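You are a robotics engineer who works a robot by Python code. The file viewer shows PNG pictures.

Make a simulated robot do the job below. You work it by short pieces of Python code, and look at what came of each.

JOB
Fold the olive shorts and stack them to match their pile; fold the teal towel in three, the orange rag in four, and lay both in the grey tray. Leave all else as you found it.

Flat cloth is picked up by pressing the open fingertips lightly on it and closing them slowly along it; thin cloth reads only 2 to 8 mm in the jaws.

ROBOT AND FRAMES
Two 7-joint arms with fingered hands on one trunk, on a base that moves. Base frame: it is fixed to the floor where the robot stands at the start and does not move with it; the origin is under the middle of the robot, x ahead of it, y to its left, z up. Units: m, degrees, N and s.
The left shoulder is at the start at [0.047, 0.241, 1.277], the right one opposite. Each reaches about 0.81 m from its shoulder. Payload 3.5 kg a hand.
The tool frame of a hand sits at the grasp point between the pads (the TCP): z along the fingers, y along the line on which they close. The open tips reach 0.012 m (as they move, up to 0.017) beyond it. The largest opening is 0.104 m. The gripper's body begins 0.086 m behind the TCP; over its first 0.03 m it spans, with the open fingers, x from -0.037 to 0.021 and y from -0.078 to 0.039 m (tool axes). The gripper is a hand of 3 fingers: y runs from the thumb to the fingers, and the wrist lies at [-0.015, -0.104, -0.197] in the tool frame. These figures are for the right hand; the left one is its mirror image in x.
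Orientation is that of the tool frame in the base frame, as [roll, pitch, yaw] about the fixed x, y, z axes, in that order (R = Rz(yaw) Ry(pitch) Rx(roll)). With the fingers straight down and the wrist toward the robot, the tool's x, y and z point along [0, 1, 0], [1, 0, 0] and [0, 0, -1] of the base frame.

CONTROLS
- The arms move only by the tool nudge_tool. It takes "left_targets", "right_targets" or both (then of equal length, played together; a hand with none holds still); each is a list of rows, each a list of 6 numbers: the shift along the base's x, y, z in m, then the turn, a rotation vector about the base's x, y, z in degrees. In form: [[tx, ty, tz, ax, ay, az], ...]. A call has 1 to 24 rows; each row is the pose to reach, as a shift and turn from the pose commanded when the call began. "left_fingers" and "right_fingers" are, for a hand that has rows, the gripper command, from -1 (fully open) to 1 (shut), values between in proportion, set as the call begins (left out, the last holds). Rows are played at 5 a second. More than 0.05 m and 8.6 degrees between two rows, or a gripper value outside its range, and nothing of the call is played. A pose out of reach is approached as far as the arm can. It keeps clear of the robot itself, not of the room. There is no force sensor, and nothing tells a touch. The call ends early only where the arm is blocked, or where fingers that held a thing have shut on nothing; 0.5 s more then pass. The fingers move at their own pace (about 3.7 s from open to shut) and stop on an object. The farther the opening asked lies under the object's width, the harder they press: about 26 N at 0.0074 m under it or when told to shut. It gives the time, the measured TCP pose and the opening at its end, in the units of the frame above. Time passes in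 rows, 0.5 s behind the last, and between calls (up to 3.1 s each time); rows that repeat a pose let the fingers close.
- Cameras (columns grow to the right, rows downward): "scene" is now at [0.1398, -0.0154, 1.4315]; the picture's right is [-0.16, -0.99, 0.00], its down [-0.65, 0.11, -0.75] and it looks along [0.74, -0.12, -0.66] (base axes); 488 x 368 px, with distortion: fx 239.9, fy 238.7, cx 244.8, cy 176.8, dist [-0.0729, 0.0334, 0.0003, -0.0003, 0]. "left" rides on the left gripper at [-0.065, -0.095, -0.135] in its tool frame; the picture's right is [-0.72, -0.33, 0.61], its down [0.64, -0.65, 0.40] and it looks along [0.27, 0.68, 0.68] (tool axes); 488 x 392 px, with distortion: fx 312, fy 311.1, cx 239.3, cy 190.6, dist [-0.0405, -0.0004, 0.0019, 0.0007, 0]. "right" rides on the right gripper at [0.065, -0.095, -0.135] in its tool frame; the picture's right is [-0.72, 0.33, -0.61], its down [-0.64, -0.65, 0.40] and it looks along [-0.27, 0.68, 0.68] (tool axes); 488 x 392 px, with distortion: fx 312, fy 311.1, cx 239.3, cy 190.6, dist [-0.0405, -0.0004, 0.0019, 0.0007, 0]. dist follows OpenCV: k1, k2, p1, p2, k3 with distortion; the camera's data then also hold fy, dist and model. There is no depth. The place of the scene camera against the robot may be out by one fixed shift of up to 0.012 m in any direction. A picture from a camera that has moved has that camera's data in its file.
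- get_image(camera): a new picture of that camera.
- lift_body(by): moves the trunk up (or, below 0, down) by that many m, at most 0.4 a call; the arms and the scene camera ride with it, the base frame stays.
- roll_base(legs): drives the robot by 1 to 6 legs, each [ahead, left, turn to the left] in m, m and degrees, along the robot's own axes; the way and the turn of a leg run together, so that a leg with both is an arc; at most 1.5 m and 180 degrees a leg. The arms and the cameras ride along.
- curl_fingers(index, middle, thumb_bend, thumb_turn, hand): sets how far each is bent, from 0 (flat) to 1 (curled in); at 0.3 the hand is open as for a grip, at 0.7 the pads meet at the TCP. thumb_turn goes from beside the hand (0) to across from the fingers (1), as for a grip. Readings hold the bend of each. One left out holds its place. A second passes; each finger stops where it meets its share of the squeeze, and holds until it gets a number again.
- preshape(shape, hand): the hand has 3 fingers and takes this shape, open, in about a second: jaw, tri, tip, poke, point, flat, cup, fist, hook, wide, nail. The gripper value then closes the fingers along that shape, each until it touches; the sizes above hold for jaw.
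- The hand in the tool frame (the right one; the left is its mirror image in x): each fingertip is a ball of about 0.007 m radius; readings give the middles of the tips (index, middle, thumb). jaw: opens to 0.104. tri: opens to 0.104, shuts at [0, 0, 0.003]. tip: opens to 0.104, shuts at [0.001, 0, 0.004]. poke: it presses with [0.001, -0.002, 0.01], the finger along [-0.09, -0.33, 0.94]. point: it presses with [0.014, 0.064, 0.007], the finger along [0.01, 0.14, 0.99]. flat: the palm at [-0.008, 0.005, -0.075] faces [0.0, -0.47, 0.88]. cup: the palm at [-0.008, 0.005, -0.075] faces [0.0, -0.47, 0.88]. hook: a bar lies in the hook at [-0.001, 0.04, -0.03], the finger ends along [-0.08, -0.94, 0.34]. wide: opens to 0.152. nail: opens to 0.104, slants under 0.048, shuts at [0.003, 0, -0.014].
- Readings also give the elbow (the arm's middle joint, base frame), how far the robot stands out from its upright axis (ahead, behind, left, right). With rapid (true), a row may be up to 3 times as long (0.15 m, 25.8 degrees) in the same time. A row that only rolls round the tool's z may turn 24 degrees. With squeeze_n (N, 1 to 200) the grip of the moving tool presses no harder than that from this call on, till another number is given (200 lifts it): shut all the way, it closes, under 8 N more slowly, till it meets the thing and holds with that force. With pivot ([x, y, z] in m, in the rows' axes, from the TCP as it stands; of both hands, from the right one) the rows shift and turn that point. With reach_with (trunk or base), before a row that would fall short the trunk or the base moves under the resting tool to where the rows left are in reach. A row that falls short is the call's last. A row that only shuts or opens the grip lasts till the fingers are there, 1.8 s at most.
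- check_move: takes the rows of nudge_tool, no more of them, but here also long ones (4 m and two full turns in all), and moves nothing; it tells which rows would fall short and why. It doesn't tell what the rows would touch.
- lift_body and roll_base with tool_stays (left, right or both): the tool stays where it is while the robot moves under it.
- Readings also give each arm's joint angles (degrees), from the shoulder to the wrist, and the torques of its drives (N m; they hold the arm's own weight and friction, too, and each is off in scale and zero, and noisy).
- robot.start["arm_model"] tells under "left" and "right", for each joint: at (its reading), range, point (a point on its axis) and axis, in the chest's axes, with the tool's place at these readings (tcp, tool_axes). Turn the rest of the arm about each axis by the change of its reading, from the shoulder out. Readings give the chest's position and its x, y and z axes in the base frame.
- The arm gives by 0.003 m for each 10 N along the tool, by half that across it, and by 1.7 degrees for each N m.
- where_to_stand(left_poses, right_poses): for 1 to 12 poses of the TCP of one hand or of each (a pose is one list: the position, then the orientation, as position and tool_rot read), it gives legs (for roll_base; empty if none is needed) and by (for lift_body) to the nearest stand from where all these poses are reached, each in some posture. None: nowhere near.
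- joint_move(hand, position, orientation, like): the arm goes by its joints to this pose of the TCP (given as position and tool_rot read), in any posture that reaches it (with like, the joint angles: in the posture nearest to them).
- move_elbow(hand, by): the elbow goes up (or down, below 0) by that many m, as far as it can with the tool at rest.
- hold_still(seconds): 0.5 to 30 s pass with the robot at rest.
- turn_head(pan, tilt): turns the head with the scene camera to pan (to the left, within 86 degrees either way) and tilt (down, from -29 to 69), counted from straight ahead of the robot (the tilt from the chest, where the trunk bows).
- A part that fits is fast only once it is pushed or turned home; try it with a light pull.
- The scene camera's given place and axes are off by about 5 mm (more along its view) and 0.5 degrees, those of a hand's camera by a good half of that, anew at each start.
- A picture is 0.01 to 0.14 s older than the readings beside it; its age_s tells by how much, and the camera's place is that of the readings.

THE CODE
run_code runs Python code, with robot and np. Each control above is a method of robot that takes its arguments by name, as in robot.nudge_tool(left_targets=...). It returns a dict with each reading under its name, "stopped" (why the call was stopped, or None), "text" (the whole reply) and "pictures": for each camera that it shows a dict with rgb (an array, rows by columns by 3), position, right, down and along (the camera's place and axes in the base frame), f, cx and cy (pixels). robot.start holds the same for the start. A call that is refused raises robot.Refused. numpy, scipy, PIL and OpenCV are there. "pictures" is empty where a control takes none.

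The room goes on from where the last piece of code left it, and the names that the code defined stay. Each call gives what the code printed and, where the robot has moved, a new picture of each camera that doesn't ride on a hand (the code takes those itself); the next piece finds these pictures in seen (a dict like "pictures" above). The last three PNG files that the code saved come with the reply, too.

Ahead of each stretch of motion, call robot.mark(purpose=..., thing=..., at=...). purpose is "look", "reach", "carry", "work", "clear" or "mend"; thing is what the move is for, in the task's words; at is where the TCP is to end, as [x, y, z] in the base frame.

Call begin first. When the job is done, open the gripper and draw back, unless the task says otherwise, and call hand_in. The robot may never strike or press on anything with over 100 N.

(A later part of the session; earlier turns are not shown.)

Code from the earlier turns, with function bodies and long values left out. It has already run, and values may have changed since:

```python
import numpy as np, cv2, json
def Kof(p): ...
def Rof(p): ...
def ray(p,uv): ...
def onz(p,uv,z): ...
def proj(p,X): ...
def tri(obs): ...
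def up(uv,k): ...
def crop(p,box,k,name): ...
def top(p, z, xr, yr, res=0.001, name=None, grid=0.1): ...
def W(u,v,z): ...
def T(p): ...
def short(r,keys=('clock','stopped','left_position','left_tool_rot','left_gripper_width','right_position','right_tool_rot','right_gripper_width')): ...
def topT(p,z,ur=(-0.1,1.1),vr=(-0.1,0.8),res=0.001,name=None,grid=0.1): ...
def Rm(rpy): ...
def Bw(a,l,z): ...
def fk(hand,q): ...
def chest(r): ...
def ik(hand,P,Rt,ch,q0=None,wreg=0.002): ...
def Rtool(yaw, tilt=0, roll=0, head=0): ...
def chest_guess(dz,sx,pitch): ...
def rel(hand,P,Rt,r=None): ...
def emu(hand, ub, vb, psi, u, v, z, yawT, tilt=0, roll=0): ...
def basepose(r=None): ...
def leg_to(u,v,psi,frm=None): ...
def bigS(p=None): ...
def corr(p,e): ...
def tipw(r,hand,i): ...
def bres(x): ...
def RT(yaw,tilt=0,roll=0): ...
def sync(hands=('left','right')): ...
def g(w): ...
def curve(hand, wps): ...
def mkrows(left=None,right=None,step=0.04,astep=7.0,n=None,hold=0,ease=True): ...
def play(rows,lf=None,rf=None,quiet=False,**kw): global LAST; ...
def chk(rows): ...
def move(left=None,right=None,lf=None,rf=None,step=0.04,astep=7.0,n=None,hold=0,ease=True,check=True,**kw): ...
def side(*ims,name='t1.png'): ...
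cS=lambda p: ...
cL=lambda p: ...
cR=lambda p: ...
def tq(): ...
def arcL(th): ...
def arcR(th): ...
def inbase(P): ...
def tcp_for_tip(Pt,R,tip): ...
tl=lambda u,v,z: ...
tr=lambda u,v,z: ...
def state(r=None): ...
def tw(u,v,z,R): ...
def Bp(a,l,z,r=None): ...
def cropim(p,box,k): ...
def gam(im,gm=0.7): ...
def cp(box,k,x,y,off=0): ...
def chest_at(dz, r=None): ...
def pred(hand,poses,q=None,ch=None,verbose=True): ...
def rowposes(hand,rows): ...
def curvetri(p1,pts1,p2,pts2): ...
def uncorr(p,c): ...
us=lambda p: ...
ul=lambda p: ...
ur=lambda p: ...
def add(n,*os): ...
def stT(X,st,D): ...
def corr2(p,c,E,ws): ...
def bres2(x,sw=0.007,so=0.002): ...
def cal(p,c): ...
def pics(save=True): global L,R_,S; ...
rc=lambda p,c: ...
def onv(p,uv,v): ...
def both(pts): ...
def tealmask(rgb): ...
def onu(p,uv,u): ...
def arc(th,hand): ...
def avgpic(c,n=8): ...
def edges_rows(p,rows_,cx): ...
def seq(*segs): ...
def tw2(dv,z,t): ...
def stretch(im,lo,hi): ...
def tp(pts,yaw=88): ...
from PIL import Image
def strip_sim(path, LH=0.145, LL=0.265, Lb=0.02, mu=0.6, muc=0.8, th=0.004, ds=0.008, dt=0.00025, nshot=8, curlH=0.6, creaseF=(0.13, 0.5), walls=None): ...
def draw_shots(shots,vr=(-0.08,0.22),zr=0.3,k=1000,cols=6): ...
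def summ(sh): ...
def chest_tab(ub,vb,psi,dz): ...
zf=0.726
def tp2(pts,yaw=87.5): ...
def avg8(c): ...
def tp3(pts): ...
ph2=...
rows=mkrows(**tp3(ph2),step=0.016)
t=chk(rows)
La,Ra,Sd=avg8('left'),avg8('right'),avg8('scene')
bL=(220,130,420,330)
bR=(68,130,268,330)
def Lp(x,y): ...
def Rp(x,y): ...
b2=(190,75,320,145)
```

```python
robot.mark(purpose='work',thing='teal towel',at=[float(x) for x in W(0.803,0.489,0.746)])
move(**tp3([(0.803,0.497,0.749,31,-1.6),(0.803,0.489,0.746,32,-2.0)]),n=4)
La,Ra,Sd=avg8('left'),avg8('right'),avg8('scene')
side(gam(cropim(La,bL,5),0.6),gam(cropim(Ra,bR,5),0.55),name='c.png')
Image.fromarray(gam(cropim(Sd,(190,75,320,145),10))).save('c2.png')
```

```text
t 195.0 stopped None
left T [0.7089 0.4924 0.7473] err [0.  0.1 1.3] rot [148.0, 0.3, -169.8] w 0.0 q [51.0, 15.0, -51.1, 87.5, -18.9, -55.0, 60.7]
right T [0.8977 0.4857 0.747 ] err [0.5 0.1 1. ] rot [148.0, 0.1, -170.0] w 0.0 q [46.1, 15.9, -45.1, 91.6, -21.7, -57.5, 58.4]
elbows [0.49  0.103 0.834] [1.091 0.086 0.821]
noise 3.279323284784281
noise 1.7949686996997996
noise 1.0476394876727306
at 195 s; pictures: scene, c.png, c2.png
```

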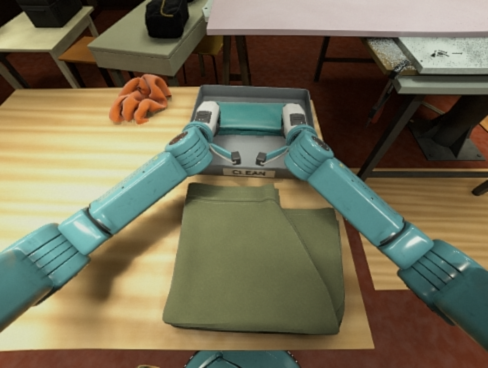

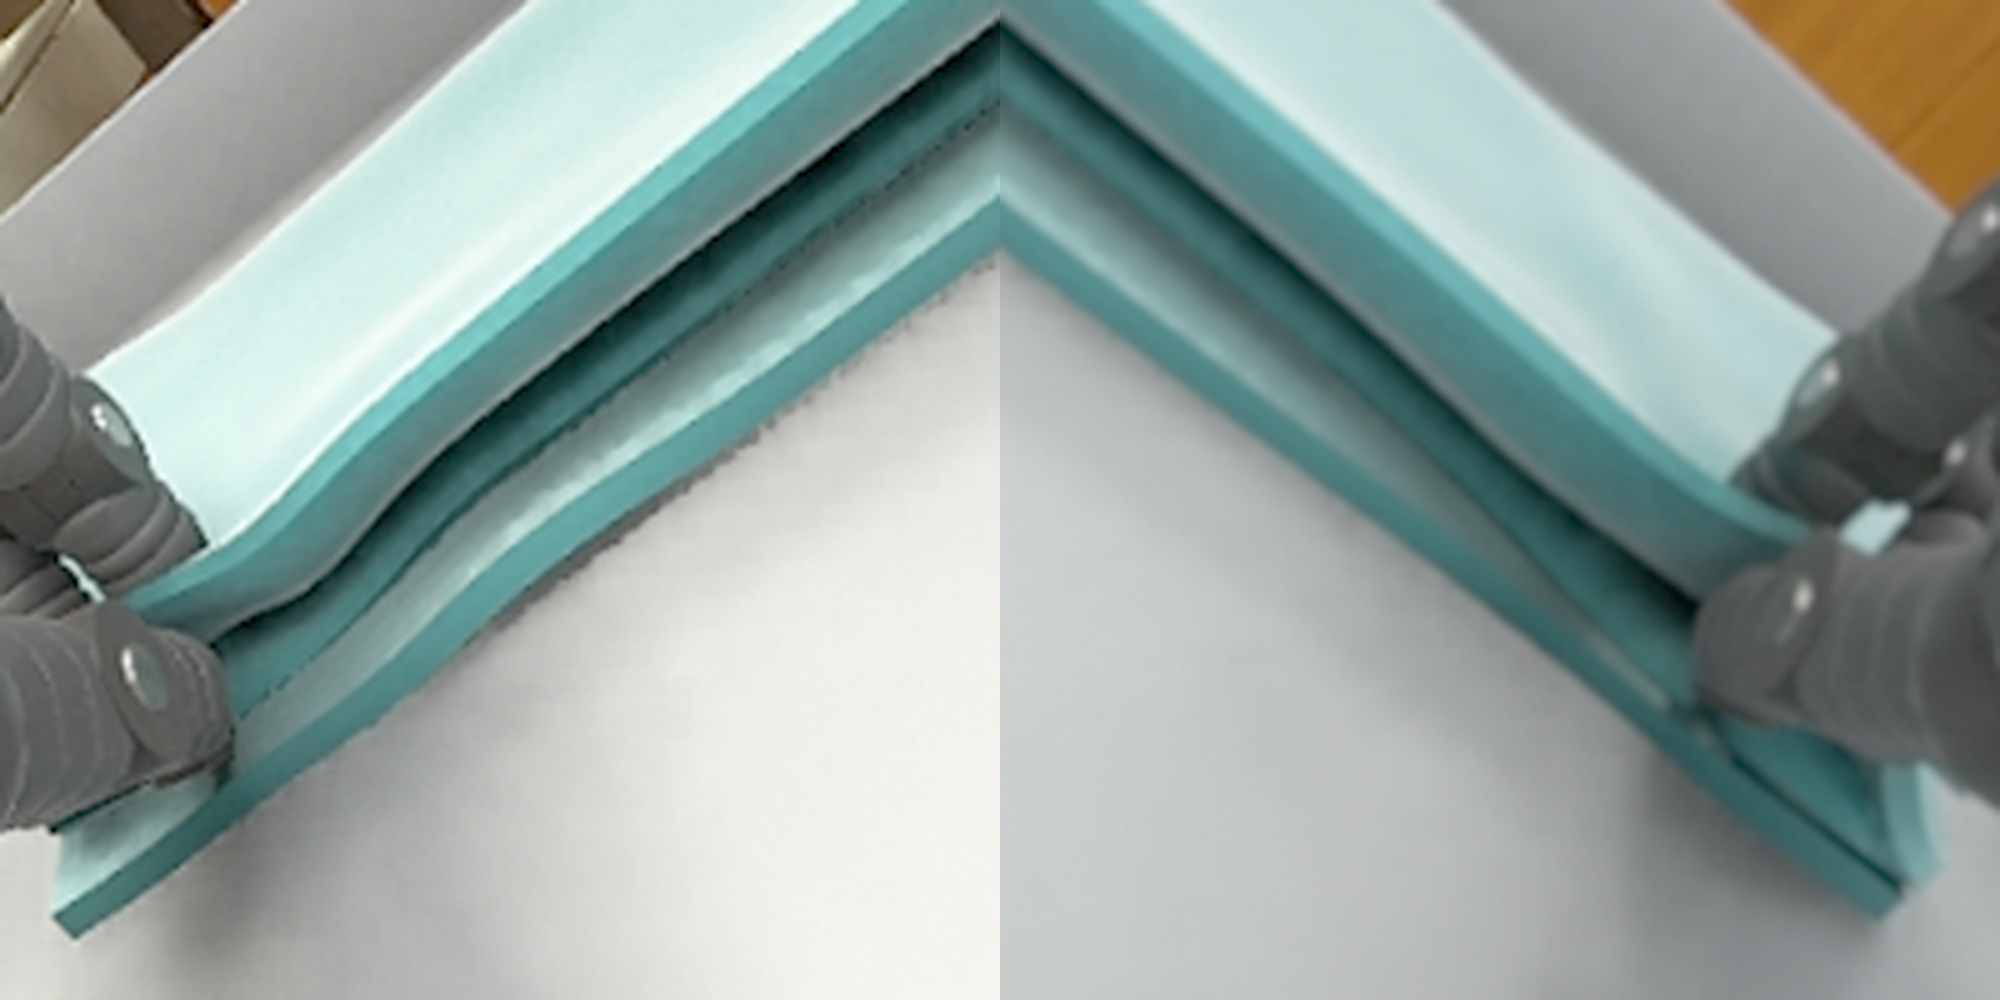

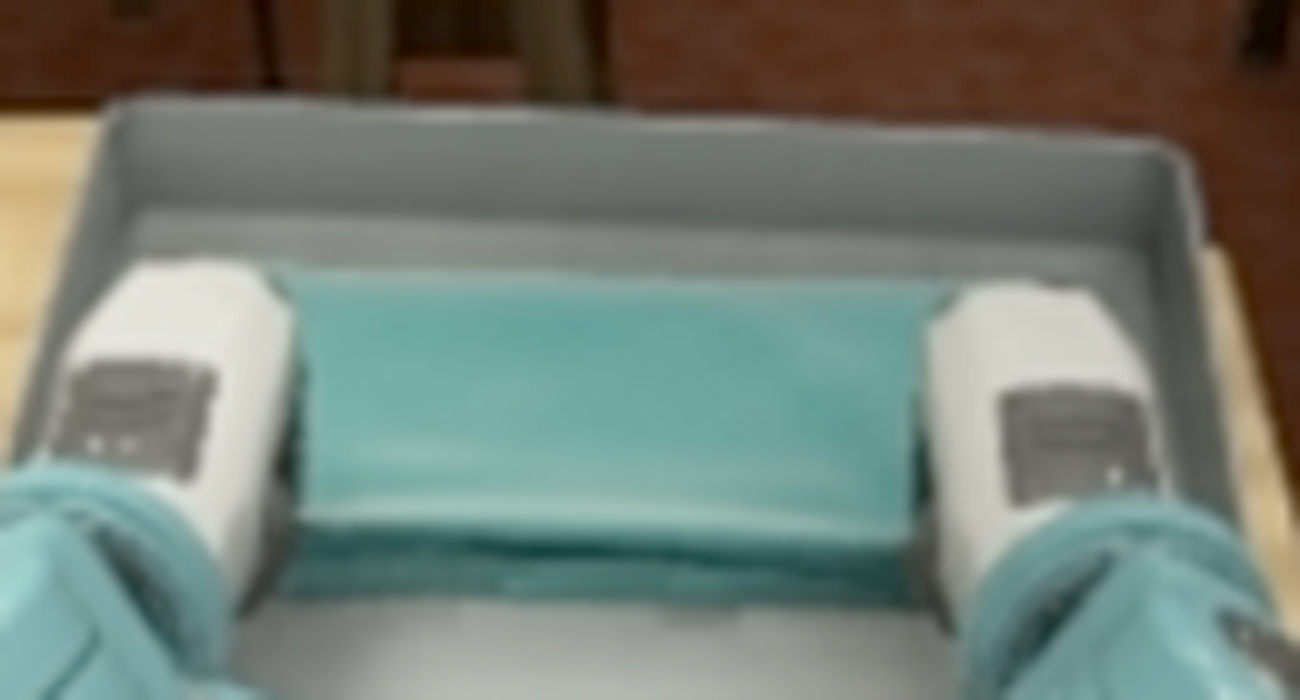

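```python
allsh=[]
base=[(0,-0.016,0.285,30),(0.4,0.006,0.258,30),(1.6,0.155,0.155,33),(1.9,0.155,0.155,33),(2.2,0.136,0.146,32),(2.45,0.119,0.134,31),(3.3,0.07,0.09,30),(4.5,0.018,0.022,30),(4.8,0.018,0.022,30)]
for kw in [dict(Lb=0.012,mu=0.35,muc=1.2,curlH=0.0),dict(Lb=0.015,mu=0.35,muc=1.2,curlH=0.3),dict(Lb=0.010,mu=0.3,muc=1.0,curlH=0.3),dict(Lb=0.018,mu=0.3,muc=1.5,curlH=0.3)]:
    sh=strip_sim(base,nshot=16,LH=0.145,LL=0.277,creaseF=(0.13,0.2),**kw); print(kw,summ(sh)); allsh+=[sh[i] for i in (5,7,9,11,13,15)]
draw_shots(allsh,zr=0.17).save('sim.png')
```

```text
{'Lb': 0.012, 'mu': 0.35, 'muc': 1.2, 'curlH': 0.0} {'tcp': np.float64(0.016), 'Fedge': np.float64(0.022), 'Hedge': array([0.139, 0.006]), 'fold': np.float64(0.148), 'top': np.float64(0.013)}
{'Lb': 0.015, 'mu': 0.35, 'muc': 1.2, 'curlH': 0.3} {'tcp': np.float64(0.016), 'Fedge': np.float64(0.022), 'Hedge': array([0.141, 0.007]), 'fold': np.float64(0.147), 'top': np.float64(0.015)}
{'Lb': 0.01, 'mu': 0.3, 'muc': 1.0, 'curlH': 0.3} {'tcp': np.float64(0.016), 'Fedge': np.float64(0.023), 'Hedge': array([0.137, 0.006]), 'fold': np.float64(0.149), 'top': np.float64(0.012)}
{'Lb': 0.018, 'mu': 0.3, 'muc': 1.5, 'curlH': 0.3} {'tcp': np.float64(0.016), 'Fedge': np.float64(0.024), 'Hedge': array([0.142, 0.009]), 'fold': np.float64(0.147), 'top': np.float64(0.018)}
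at 195 s; pictures: sim.png
```

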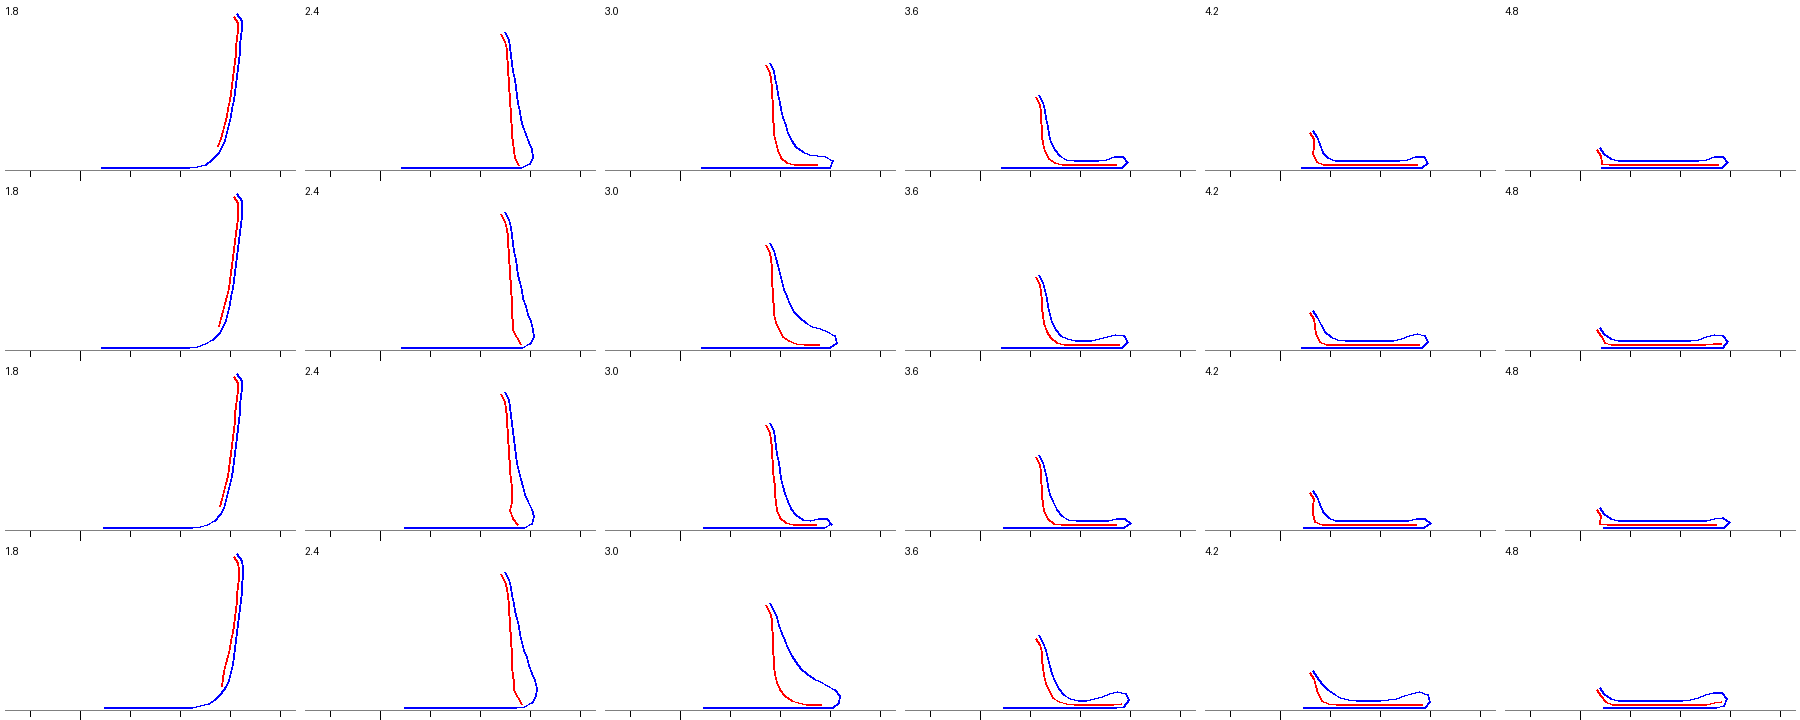

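```python
allsh=[]
def mk(ret): 
    return [(0,-0.016,0.285,30),(0.4,0.006,0.258,30),(1.6,0.155,0.155,33),(1.8,0.155,0.155,33)]+ret
old=[(2.2,0.136,0.146,32),(2.45,0.119,0.134,31),(3.3,0.07,0.09,30),(4.5,0.018,0.022,30),(4.8,0.018,0.022,30)]
new=[(2.2,0.136,0.144,32),(2.45,0.118,0.132,31),(3.1,0.068,0.10,30),(3.7,0.028,0.068,31),(4.1,0.008,0.045,32),(4.5,-0.003,0.023,33),(4.8,-0.003,0.023,33)]
for ret,kw in [(old,dict(Lb=0.013,mu=0.6,muc=1.3,curlH=0.0)),(new,dict(Lb=0.013,mu=0.6,muc=1.3,curlH=0.0)),(new,dict(Lb=0.016,mu=0.55,muc=1.3,curlH=0.3)),(new,dict(Lb=0.011,mu=0.5,muc=1.0,curlH=0.3))]:
    sh=strip_sim(mk(ret),nshot=16,LH=0.145,LL=0.277,creaseF=(0.13,0.2),**kw); print(kw,sh[5][1][-1].round(3),summ(sh)); allsh+=[sh[i] for i in (5,7,9,11,13,15)]
draw_shots(allsh,zr=0.17).save('sim.png')
```

```text
{'Lb': 0.013, 'mu': 0.6, 'muc': 1.3, 'curlH': 0.0} [0.012 0.002] {'tcp': np.float64(0.016), 'Fedge': np.float64(0.012), 'Hedge': array([0.138, 0.006]), 'fold': np.float64(0.142), 'top': np.float64(0.013)}
{'Lb': 0.013, 'mu': 0.6, 'muc': 1.3, 'curlH': 0.0} [0.012 0.002] {'tcp': np.float64(-0.005), 'Fedge': np.float64(0.01), 'Hedge': array([0.121, 0.006]), 'fold': np.float64(0.13), 'top': np.float64(0.015)}
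{'Lb': 0.016, 'mu': 0.55, 'muc': 1.3, 'curlH': 0.3} [0.014 0.002] {'tcp': np.float64(-0.005), 'Fedge': np.float64(0.012), 'Hedge': array([0.122, 0.006]), 'fold': np.float64(0.13), 'top': np.float64(0.017)}
{'Lb': 0.011, 'mu': 0.5, 'muc': 1.0, 'curlH': 0.3} [0.015 0.002] {'tcp': np.float64(-0.005), 'Fedge': np.float64(0.012), 'Hedge': array([0.121, 0.006]), 'fold': np.float64(0.132), 'top': np.float64(0.012)}
at 195 s; pictures: sim.png
```

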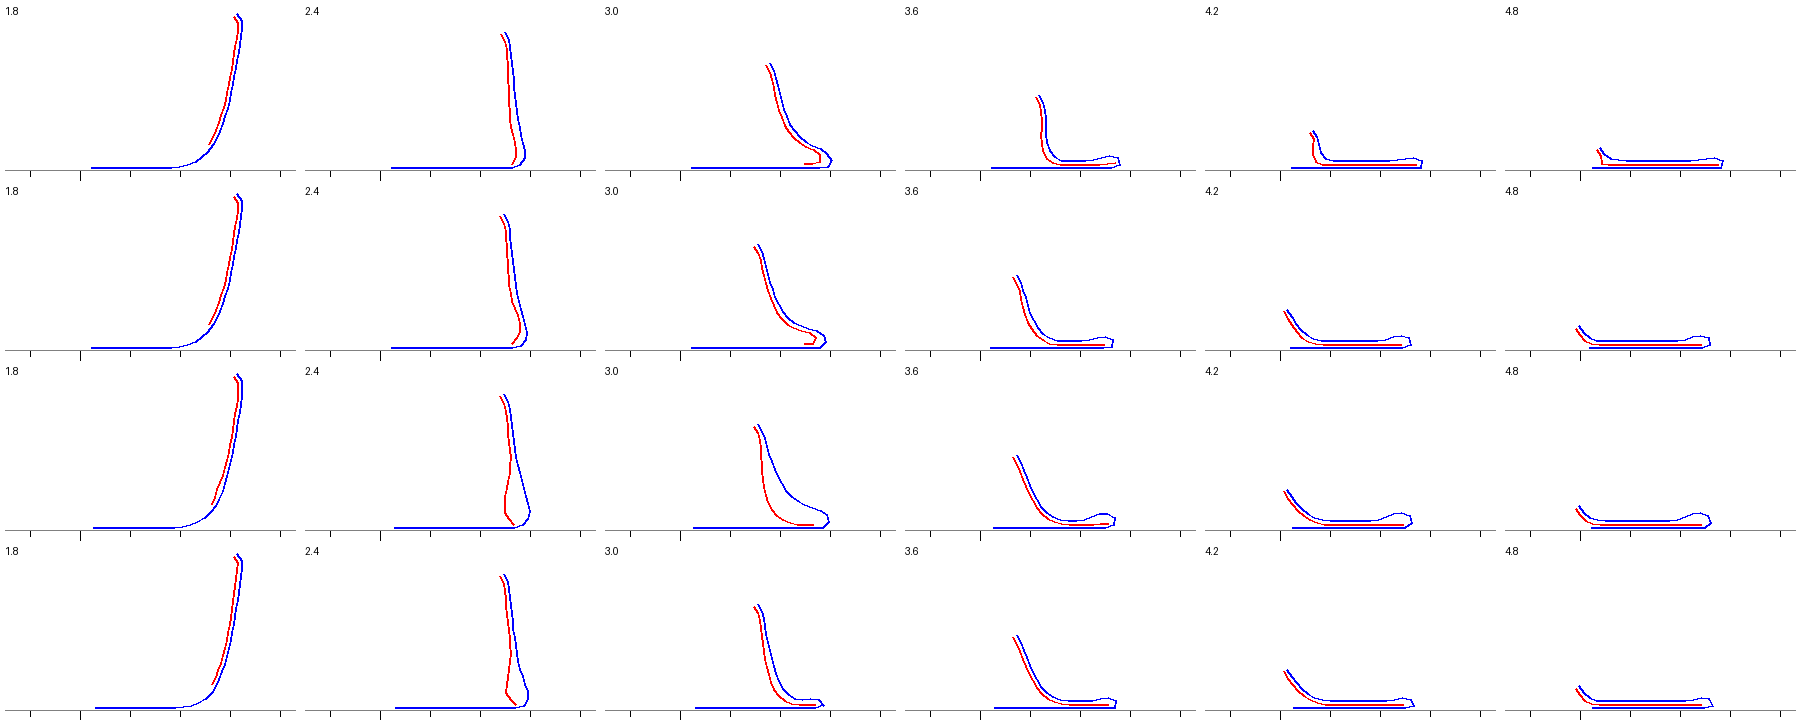

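```python
v0=0.497
ph=[(0.803,0.503,0.775,31,-2.0),(0.8035,0.555,0.828,31,-2.2),(0.804,0.61,0.865,32,-2.5),(0.804,v0+0.155,zf+0.155,34,-2.7)]
rows=mkrows(**tp3(ph),step=0.025); t=chk(rows)
if 'fall short' not in t:
    robot.mark(purpose='mend',thing='teal towel',at=[float(x) for x in W(0.804,v0+0.155,zf+0.155)])
    play(rows)
    Sc=avg8('scene'); box=(190,45,320,145)
    Image.fromarray(gam(cropim(Sc,box,10))).save('c.png')
```

```text
11 rows: every row is in reach
left fingertips at the last pose, as now bent (base frame): [[1.223, -0.076, 0.881], [1.208, -0.08, 0.881], [1.22, -0.09, 0.873]]
right fingertips at the last pose, as now bent (base frame): [[1.398, -0.046, 0.881], [1.416, -0.046, 0.881], [1.405, -0.059, 0.874]]
t 197.7 stopped None
left T [0.7097 0.6566 0.8802] err [-0.1  0.1 -0.8] rot [146.2, 0.1, -170.7] w 0.0 q [84.7, -1.8, -46.4, 36.3, -0.2, -34.6, 45.5]
right T [0.8983 0.6466 0.8807] err [ 0.3 -0.9 -0.3] rot [146.3, 0.1, -170.3] w 0.0 q [79.0, 2.3, -40.5, 48.4, -6.8, -43.6, 46.4]
elbows [0.576 0.203 0.978] [1.02  0.198 0.951]
noise 1.203986037341971
at 198 s; pictures: scene, c.png
```

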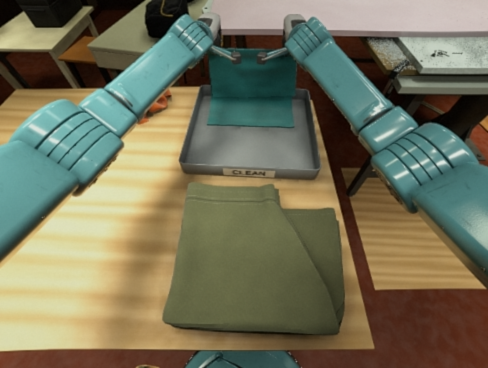

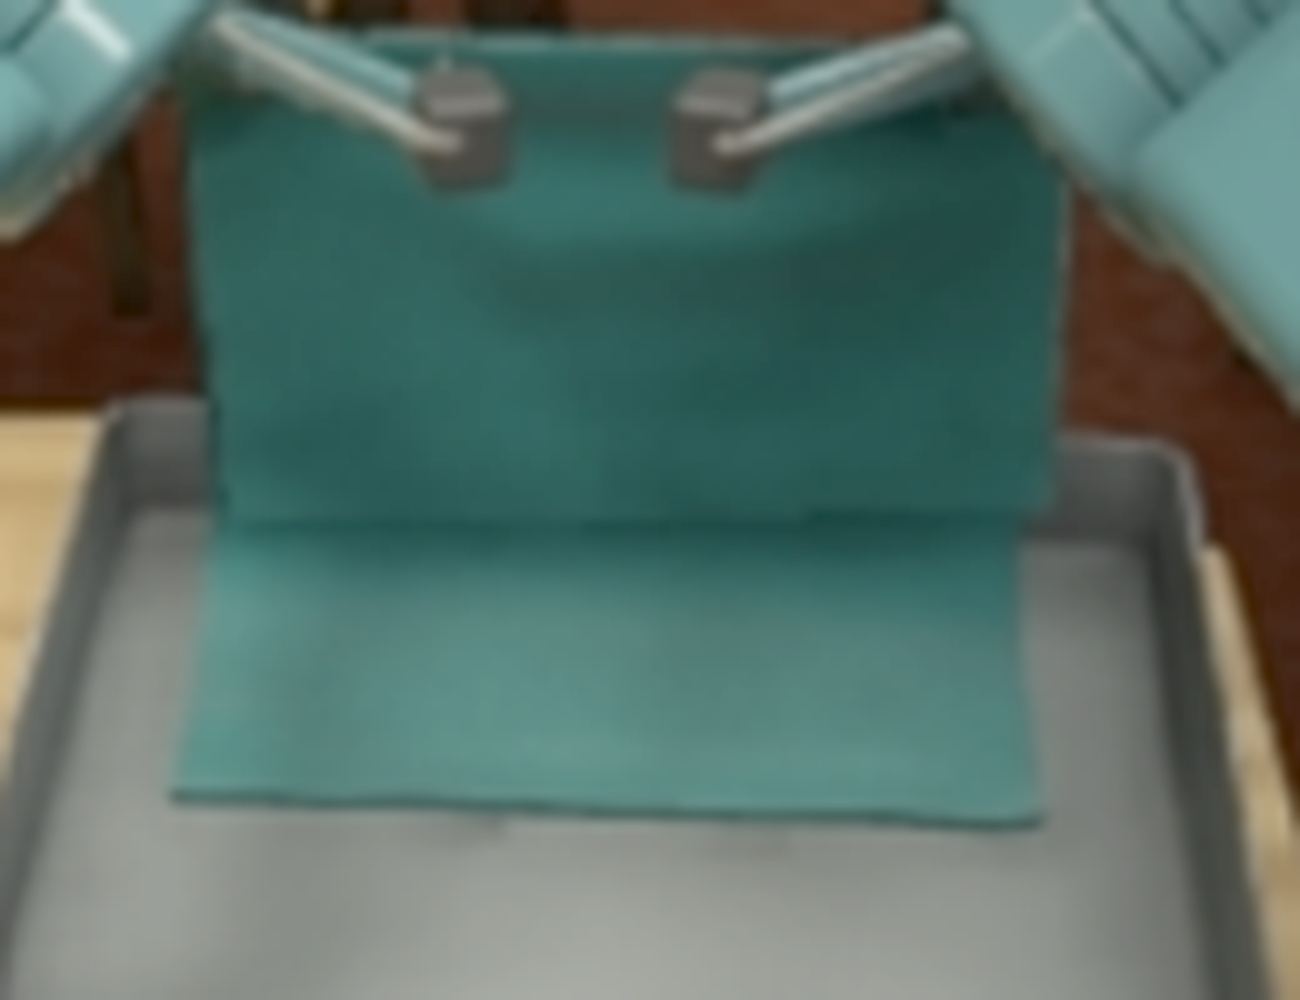

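```python
a,b=T(onz(Sc,cp(box,10,170,802),0.726)),T(onz(Sc,cp(box,10,1042,828),0.726)); print(a,b)
vF=(a[1]+b[1])/2; v0=vF-0.0135; print(v0)
ph2=[(0.804,v0+0.134,zf+0.144,32,-2.5),(0.804,v0+0.117,zf+0.132,31,-2.4),(0.8035,v0+0.071,zf+0.098,30,-2.2),(0.803,v0+0.031,zf+0.067,31,-2.0),(0.803,v0+0.011,zf+0.044,32,-2.0),(0.803,v0+0.002,zf+0.025,33,-2.0)]
rows=mkrows(**tp3(ph2),step=0.016); t=chk(rows)
if 'fall short' not in t and 0.495<v0<0.508:
    robot.mark(purpose='work',thing='teal towel',at=[float(x) for x in W(0.803,v0+0.002,zf+0.025)])
    play(rows)
    La,Ra,Sd=avg8('left'),avg8('right'),avg8('scene')
    side(gam(cropim(La,bL,5),0.6),gam(cropim(Ra,bR,5),0.55),name='c.png')
    Image.fromarray(gam(cropim(Sd,(190,75,320,145),10))).save('c2.png'); pics()
```

```text
[0.67960859 0.52000908 0.726     ] [0.92713953 0.51227055 0.726     ]
0.5026398169851901
15 rows: every row is in reach
left fingertips at the last pose, as now bent (base frame): [[1.254, -0.221, 0.751], [1.238, -0.225, 0.751], [1.25, -0.236, 0.743]]
right fingertips at the last pose, as now bent (base frame): [[1.427, -0.189, 0.751], [1.446, -0.19, 0.751], [1.435, -0.202, 0.744]]
t 202.3 stopped None
left T [0.7091 0.5076 0.7508] err [ 0.3 -0.2 -0.2] rot [147.1, -0.1, -169.9] w 0.0 q [52.7, 13.9, -50.8, 84.0, -19.2, -52.7, 60.7]
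right T [0.8973 0.5013 0.7503] err [ 0.1 -0.  -0.7] rot [147.1, 0.1, -169.8] w 0.0 q [47.8, 14.9, -44.7, 88.2, -21.9, -55.0, 58.5]
elbows [0.496 0.11  0.839] [1.086 0.095 0.826]
noise 7.488818078723572
noise 2.9060734012821055
noise 1.0524065587527127
at 202 s; pictures: scene, c.png, c2.png, h.png
```

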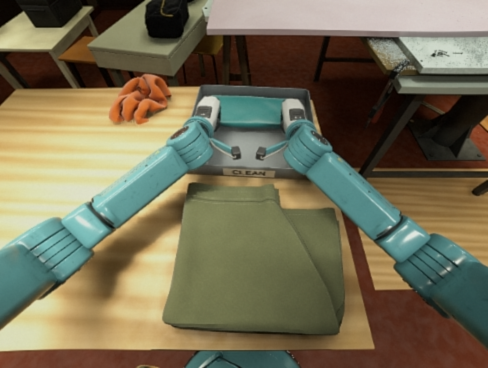

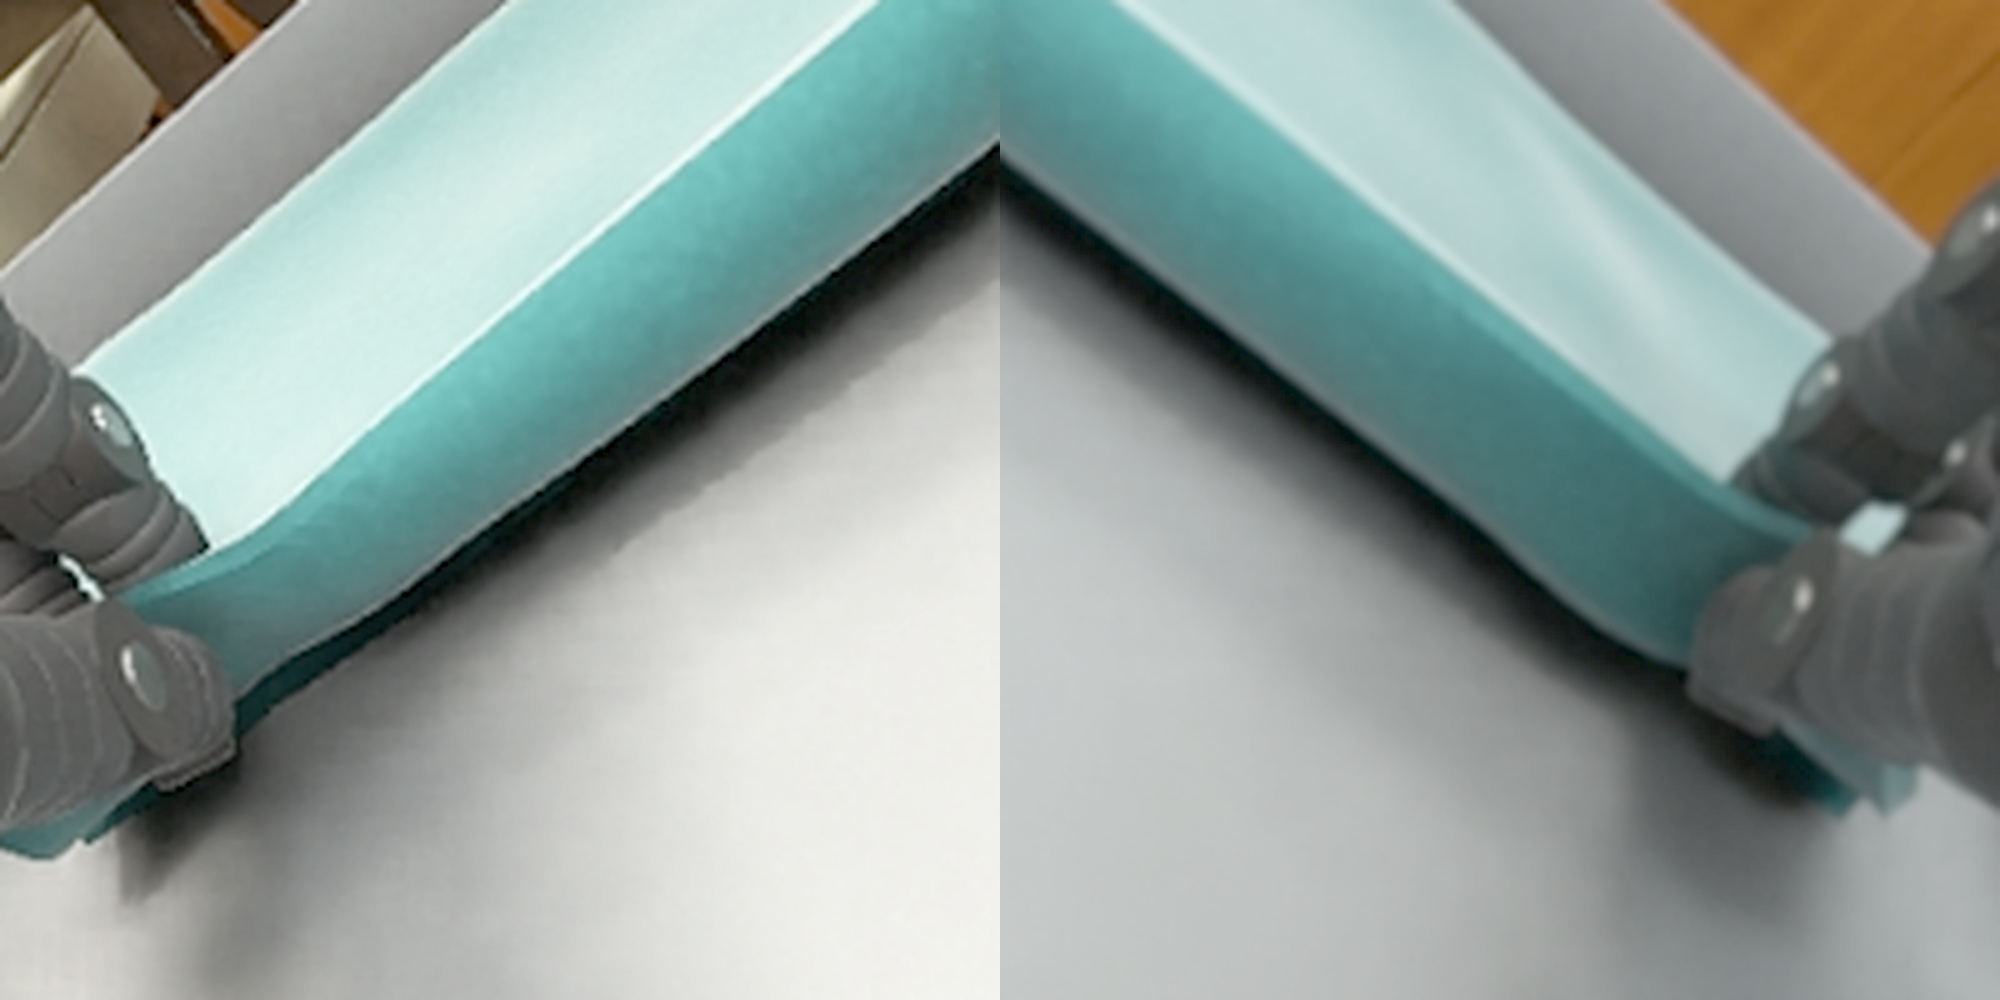

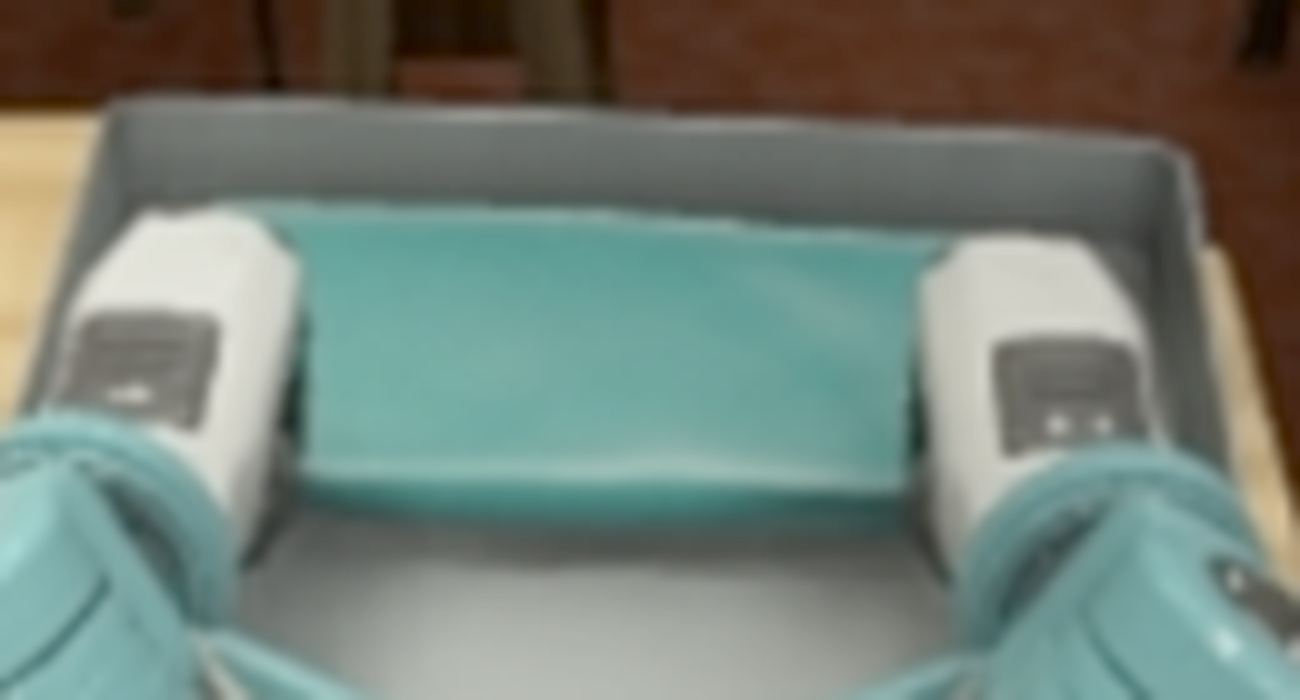

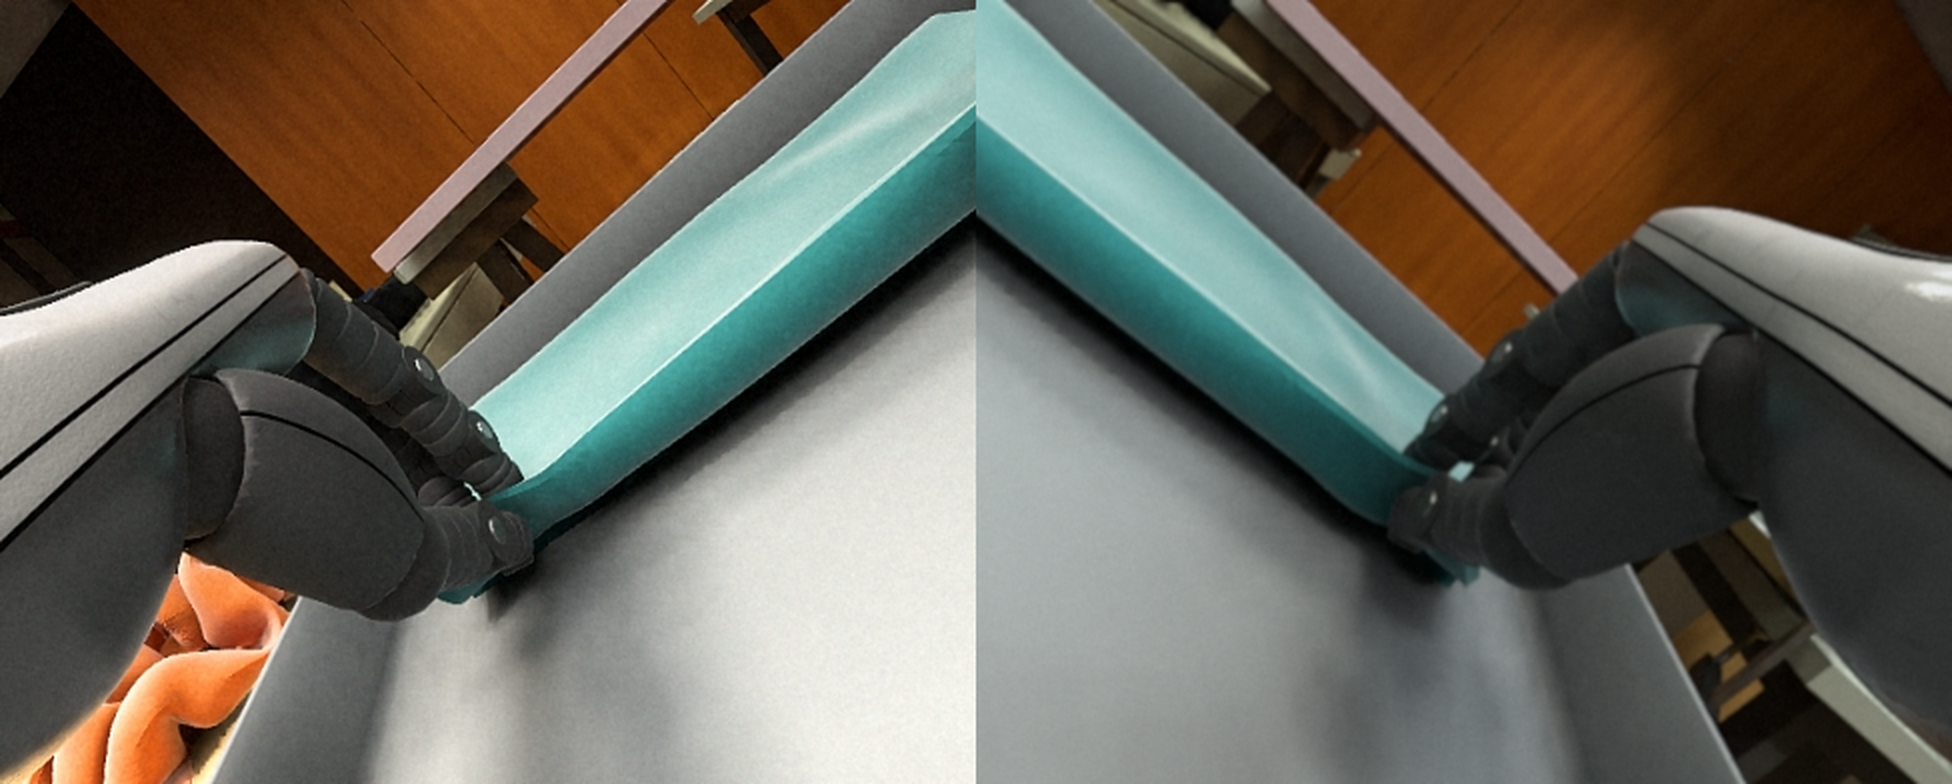

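```python
v1=v0+0.002
robot.mark(purpose='clear',thing='teal towel',at=[float(x) for x in W(0.803,v1-0.045,0.775)])
rows=seq(dict(**tp3([(0.803,v1,zf+0.0245,33,-2.0)]),n=1,hold=5),dict(**tp3([(0.803,v1-0.022,zf+0.028,33,-2.0),(0.803,v1-0.045,zf+0.05,31,-2.0)]),n=6))
t=chk(rows)
play(rows,lf=g(0.036),rf=g(0.036))
La,Ra,Sd=avg8('left'),avg8('right'),avg8('scene')
Image.fromarray(gam(cropim(Sd,(190,75,320,145),10))).save('c2.png'); pics()
```

```text
12 rows: every row is in reach
left fingertips at the last pose, as now bent (base frame): [[1.263, -0.265, 0.775], [1.248, -0.269, 0.776], [1.26, -0.28, 0.768]]
right fingertips at the last pose, as now bent (base frame): [[1.437, -0.233, 0.775], [1.455, -0.234, 0.775], [1.444, -0.246, 0.769]]
t 206.4 stopped None
left T [0.7087 0.4632 0.7753] err [-0.2  0.2 -0.7] rot [149.1, 0.1, -170.0] w 0.0367 q [50.0, 17.6, -50.8, 98.7, -15.5, -63.6, 57.1]
right T [0.8968 0.4564 0.7756] err [-0.4 -0.  -0.4] rot [148.9, 0.0, -169.7] w 0.0374 q [44.1, 17.7, -44.0, 102.6, -18.8, -65.4, 53.9]
elbows [0.477 0.096 0.833] [1.101 0.077 0.818]
noise 3.362209270100115
noise 1.7660881446648102
noise 1.0521149364110227
at 206 s; pictures: scene, c2.png, h.png
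```

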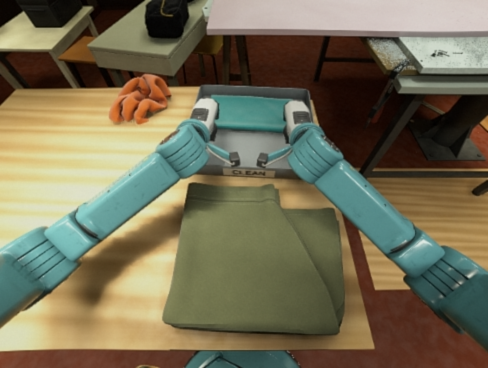

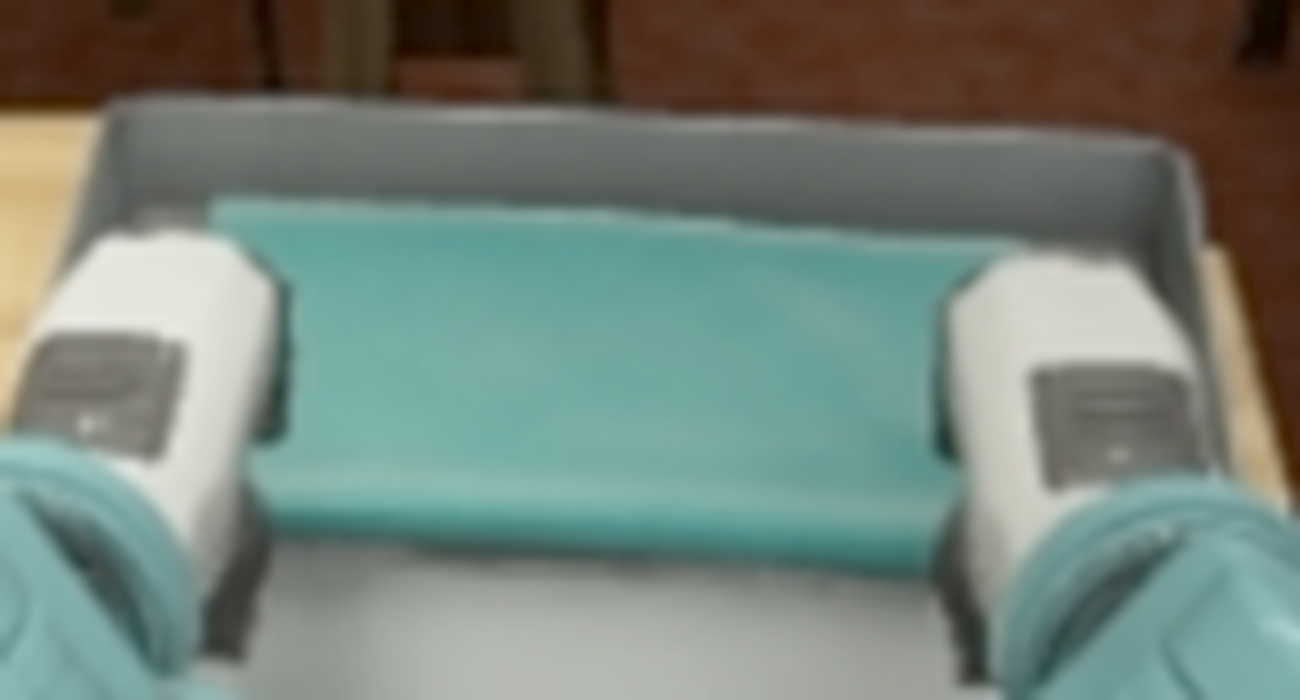

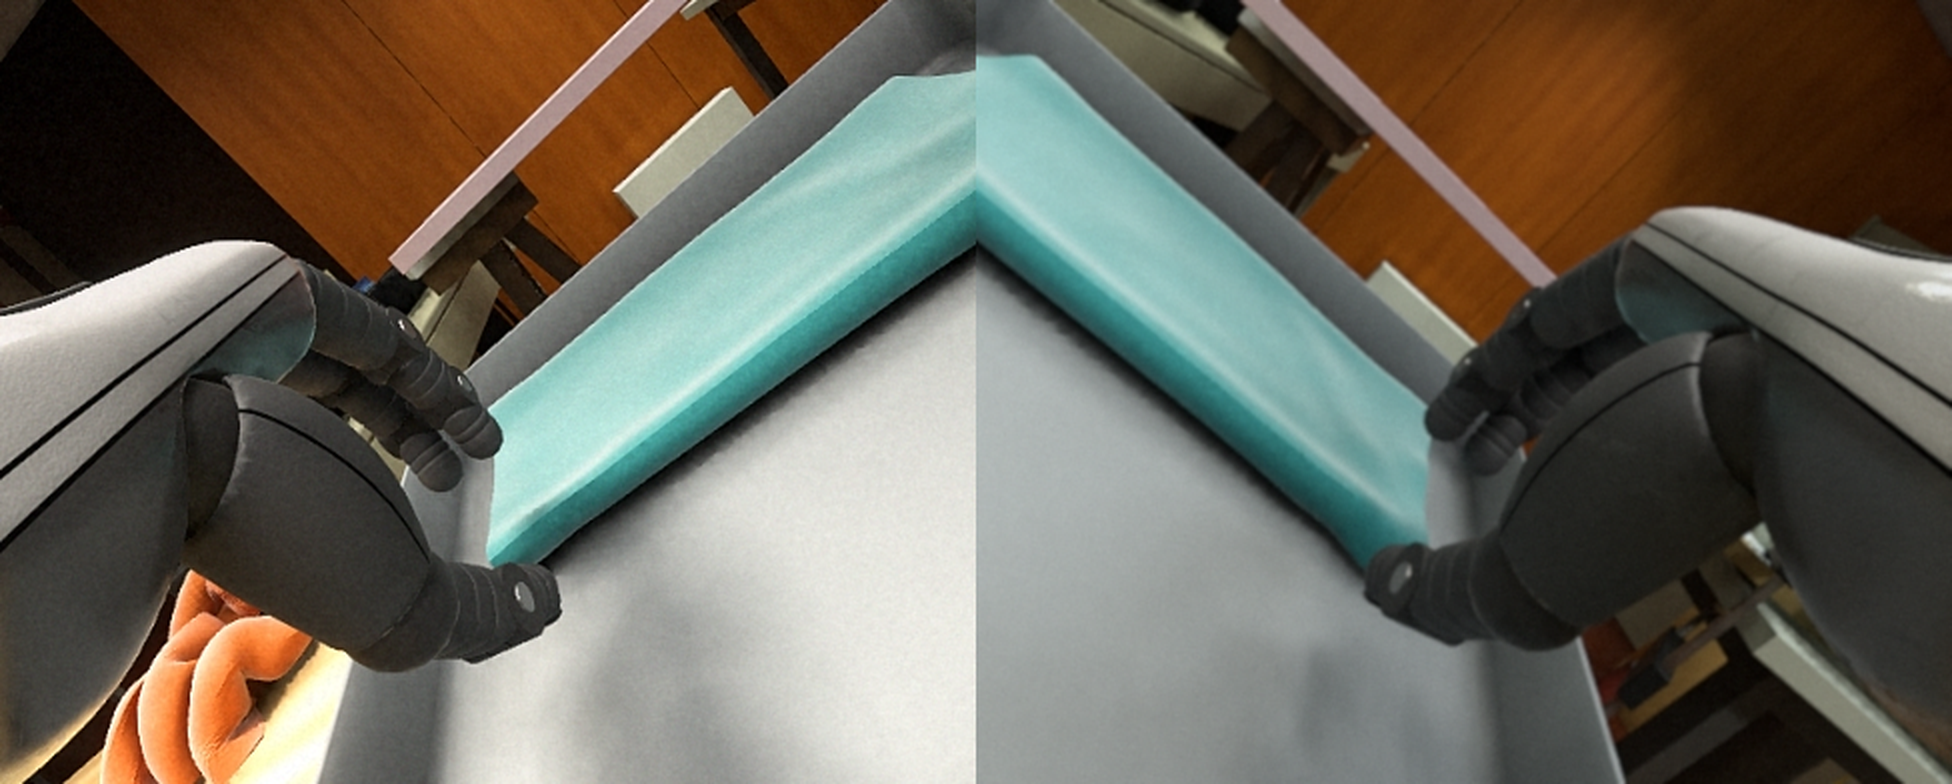

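```python
b2=(190,75,320,145)
for nm,p,z in [('FL',(212,203),0.738),('FM',(620,212),0.738),('FR',(1030,244),0.738),('NL',(280,533),0.73),('NM',(620,553),0.73),('NR',(920,573),0.73)]:
    print(nm,T(onz(Sd,cp(b2,10,*p),z)).round(4))
boxr2=(100,65,180,135)
Image.fromarray(gam(cropim(Sd,boxr2,14),0.85)).save('c2.png')
Image.fromarray(cropim(La,(40,270,180,392),7)).save('c.png')
Srag2=Sd
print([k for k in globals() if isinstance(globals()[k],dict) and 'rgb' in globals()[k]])
```

```text
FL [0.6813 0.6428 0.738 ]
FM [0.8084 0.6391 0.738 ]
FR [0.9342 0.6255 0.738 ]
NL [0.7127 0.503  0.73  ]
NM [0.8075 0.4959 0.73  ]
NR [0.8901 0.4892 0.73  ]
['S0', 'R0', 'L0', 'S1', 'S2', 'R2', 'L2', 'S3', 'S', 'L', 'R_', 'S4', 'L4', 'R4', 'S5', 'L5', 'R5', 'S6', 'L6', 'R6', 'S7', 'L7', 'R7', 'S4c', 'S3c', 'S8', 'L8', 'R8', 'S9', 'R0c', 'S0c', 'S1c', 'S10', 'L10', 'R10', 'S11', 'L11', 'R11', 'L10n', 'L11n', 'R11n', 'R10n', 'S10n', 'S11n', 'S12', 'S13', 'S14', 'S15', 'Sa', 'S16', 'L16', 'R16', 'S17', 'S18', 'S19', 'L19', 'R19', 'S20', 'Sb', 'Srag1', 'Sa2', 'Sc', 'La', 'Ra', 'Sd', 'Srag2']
at 206 s; pictures: c2.png, c.png
```

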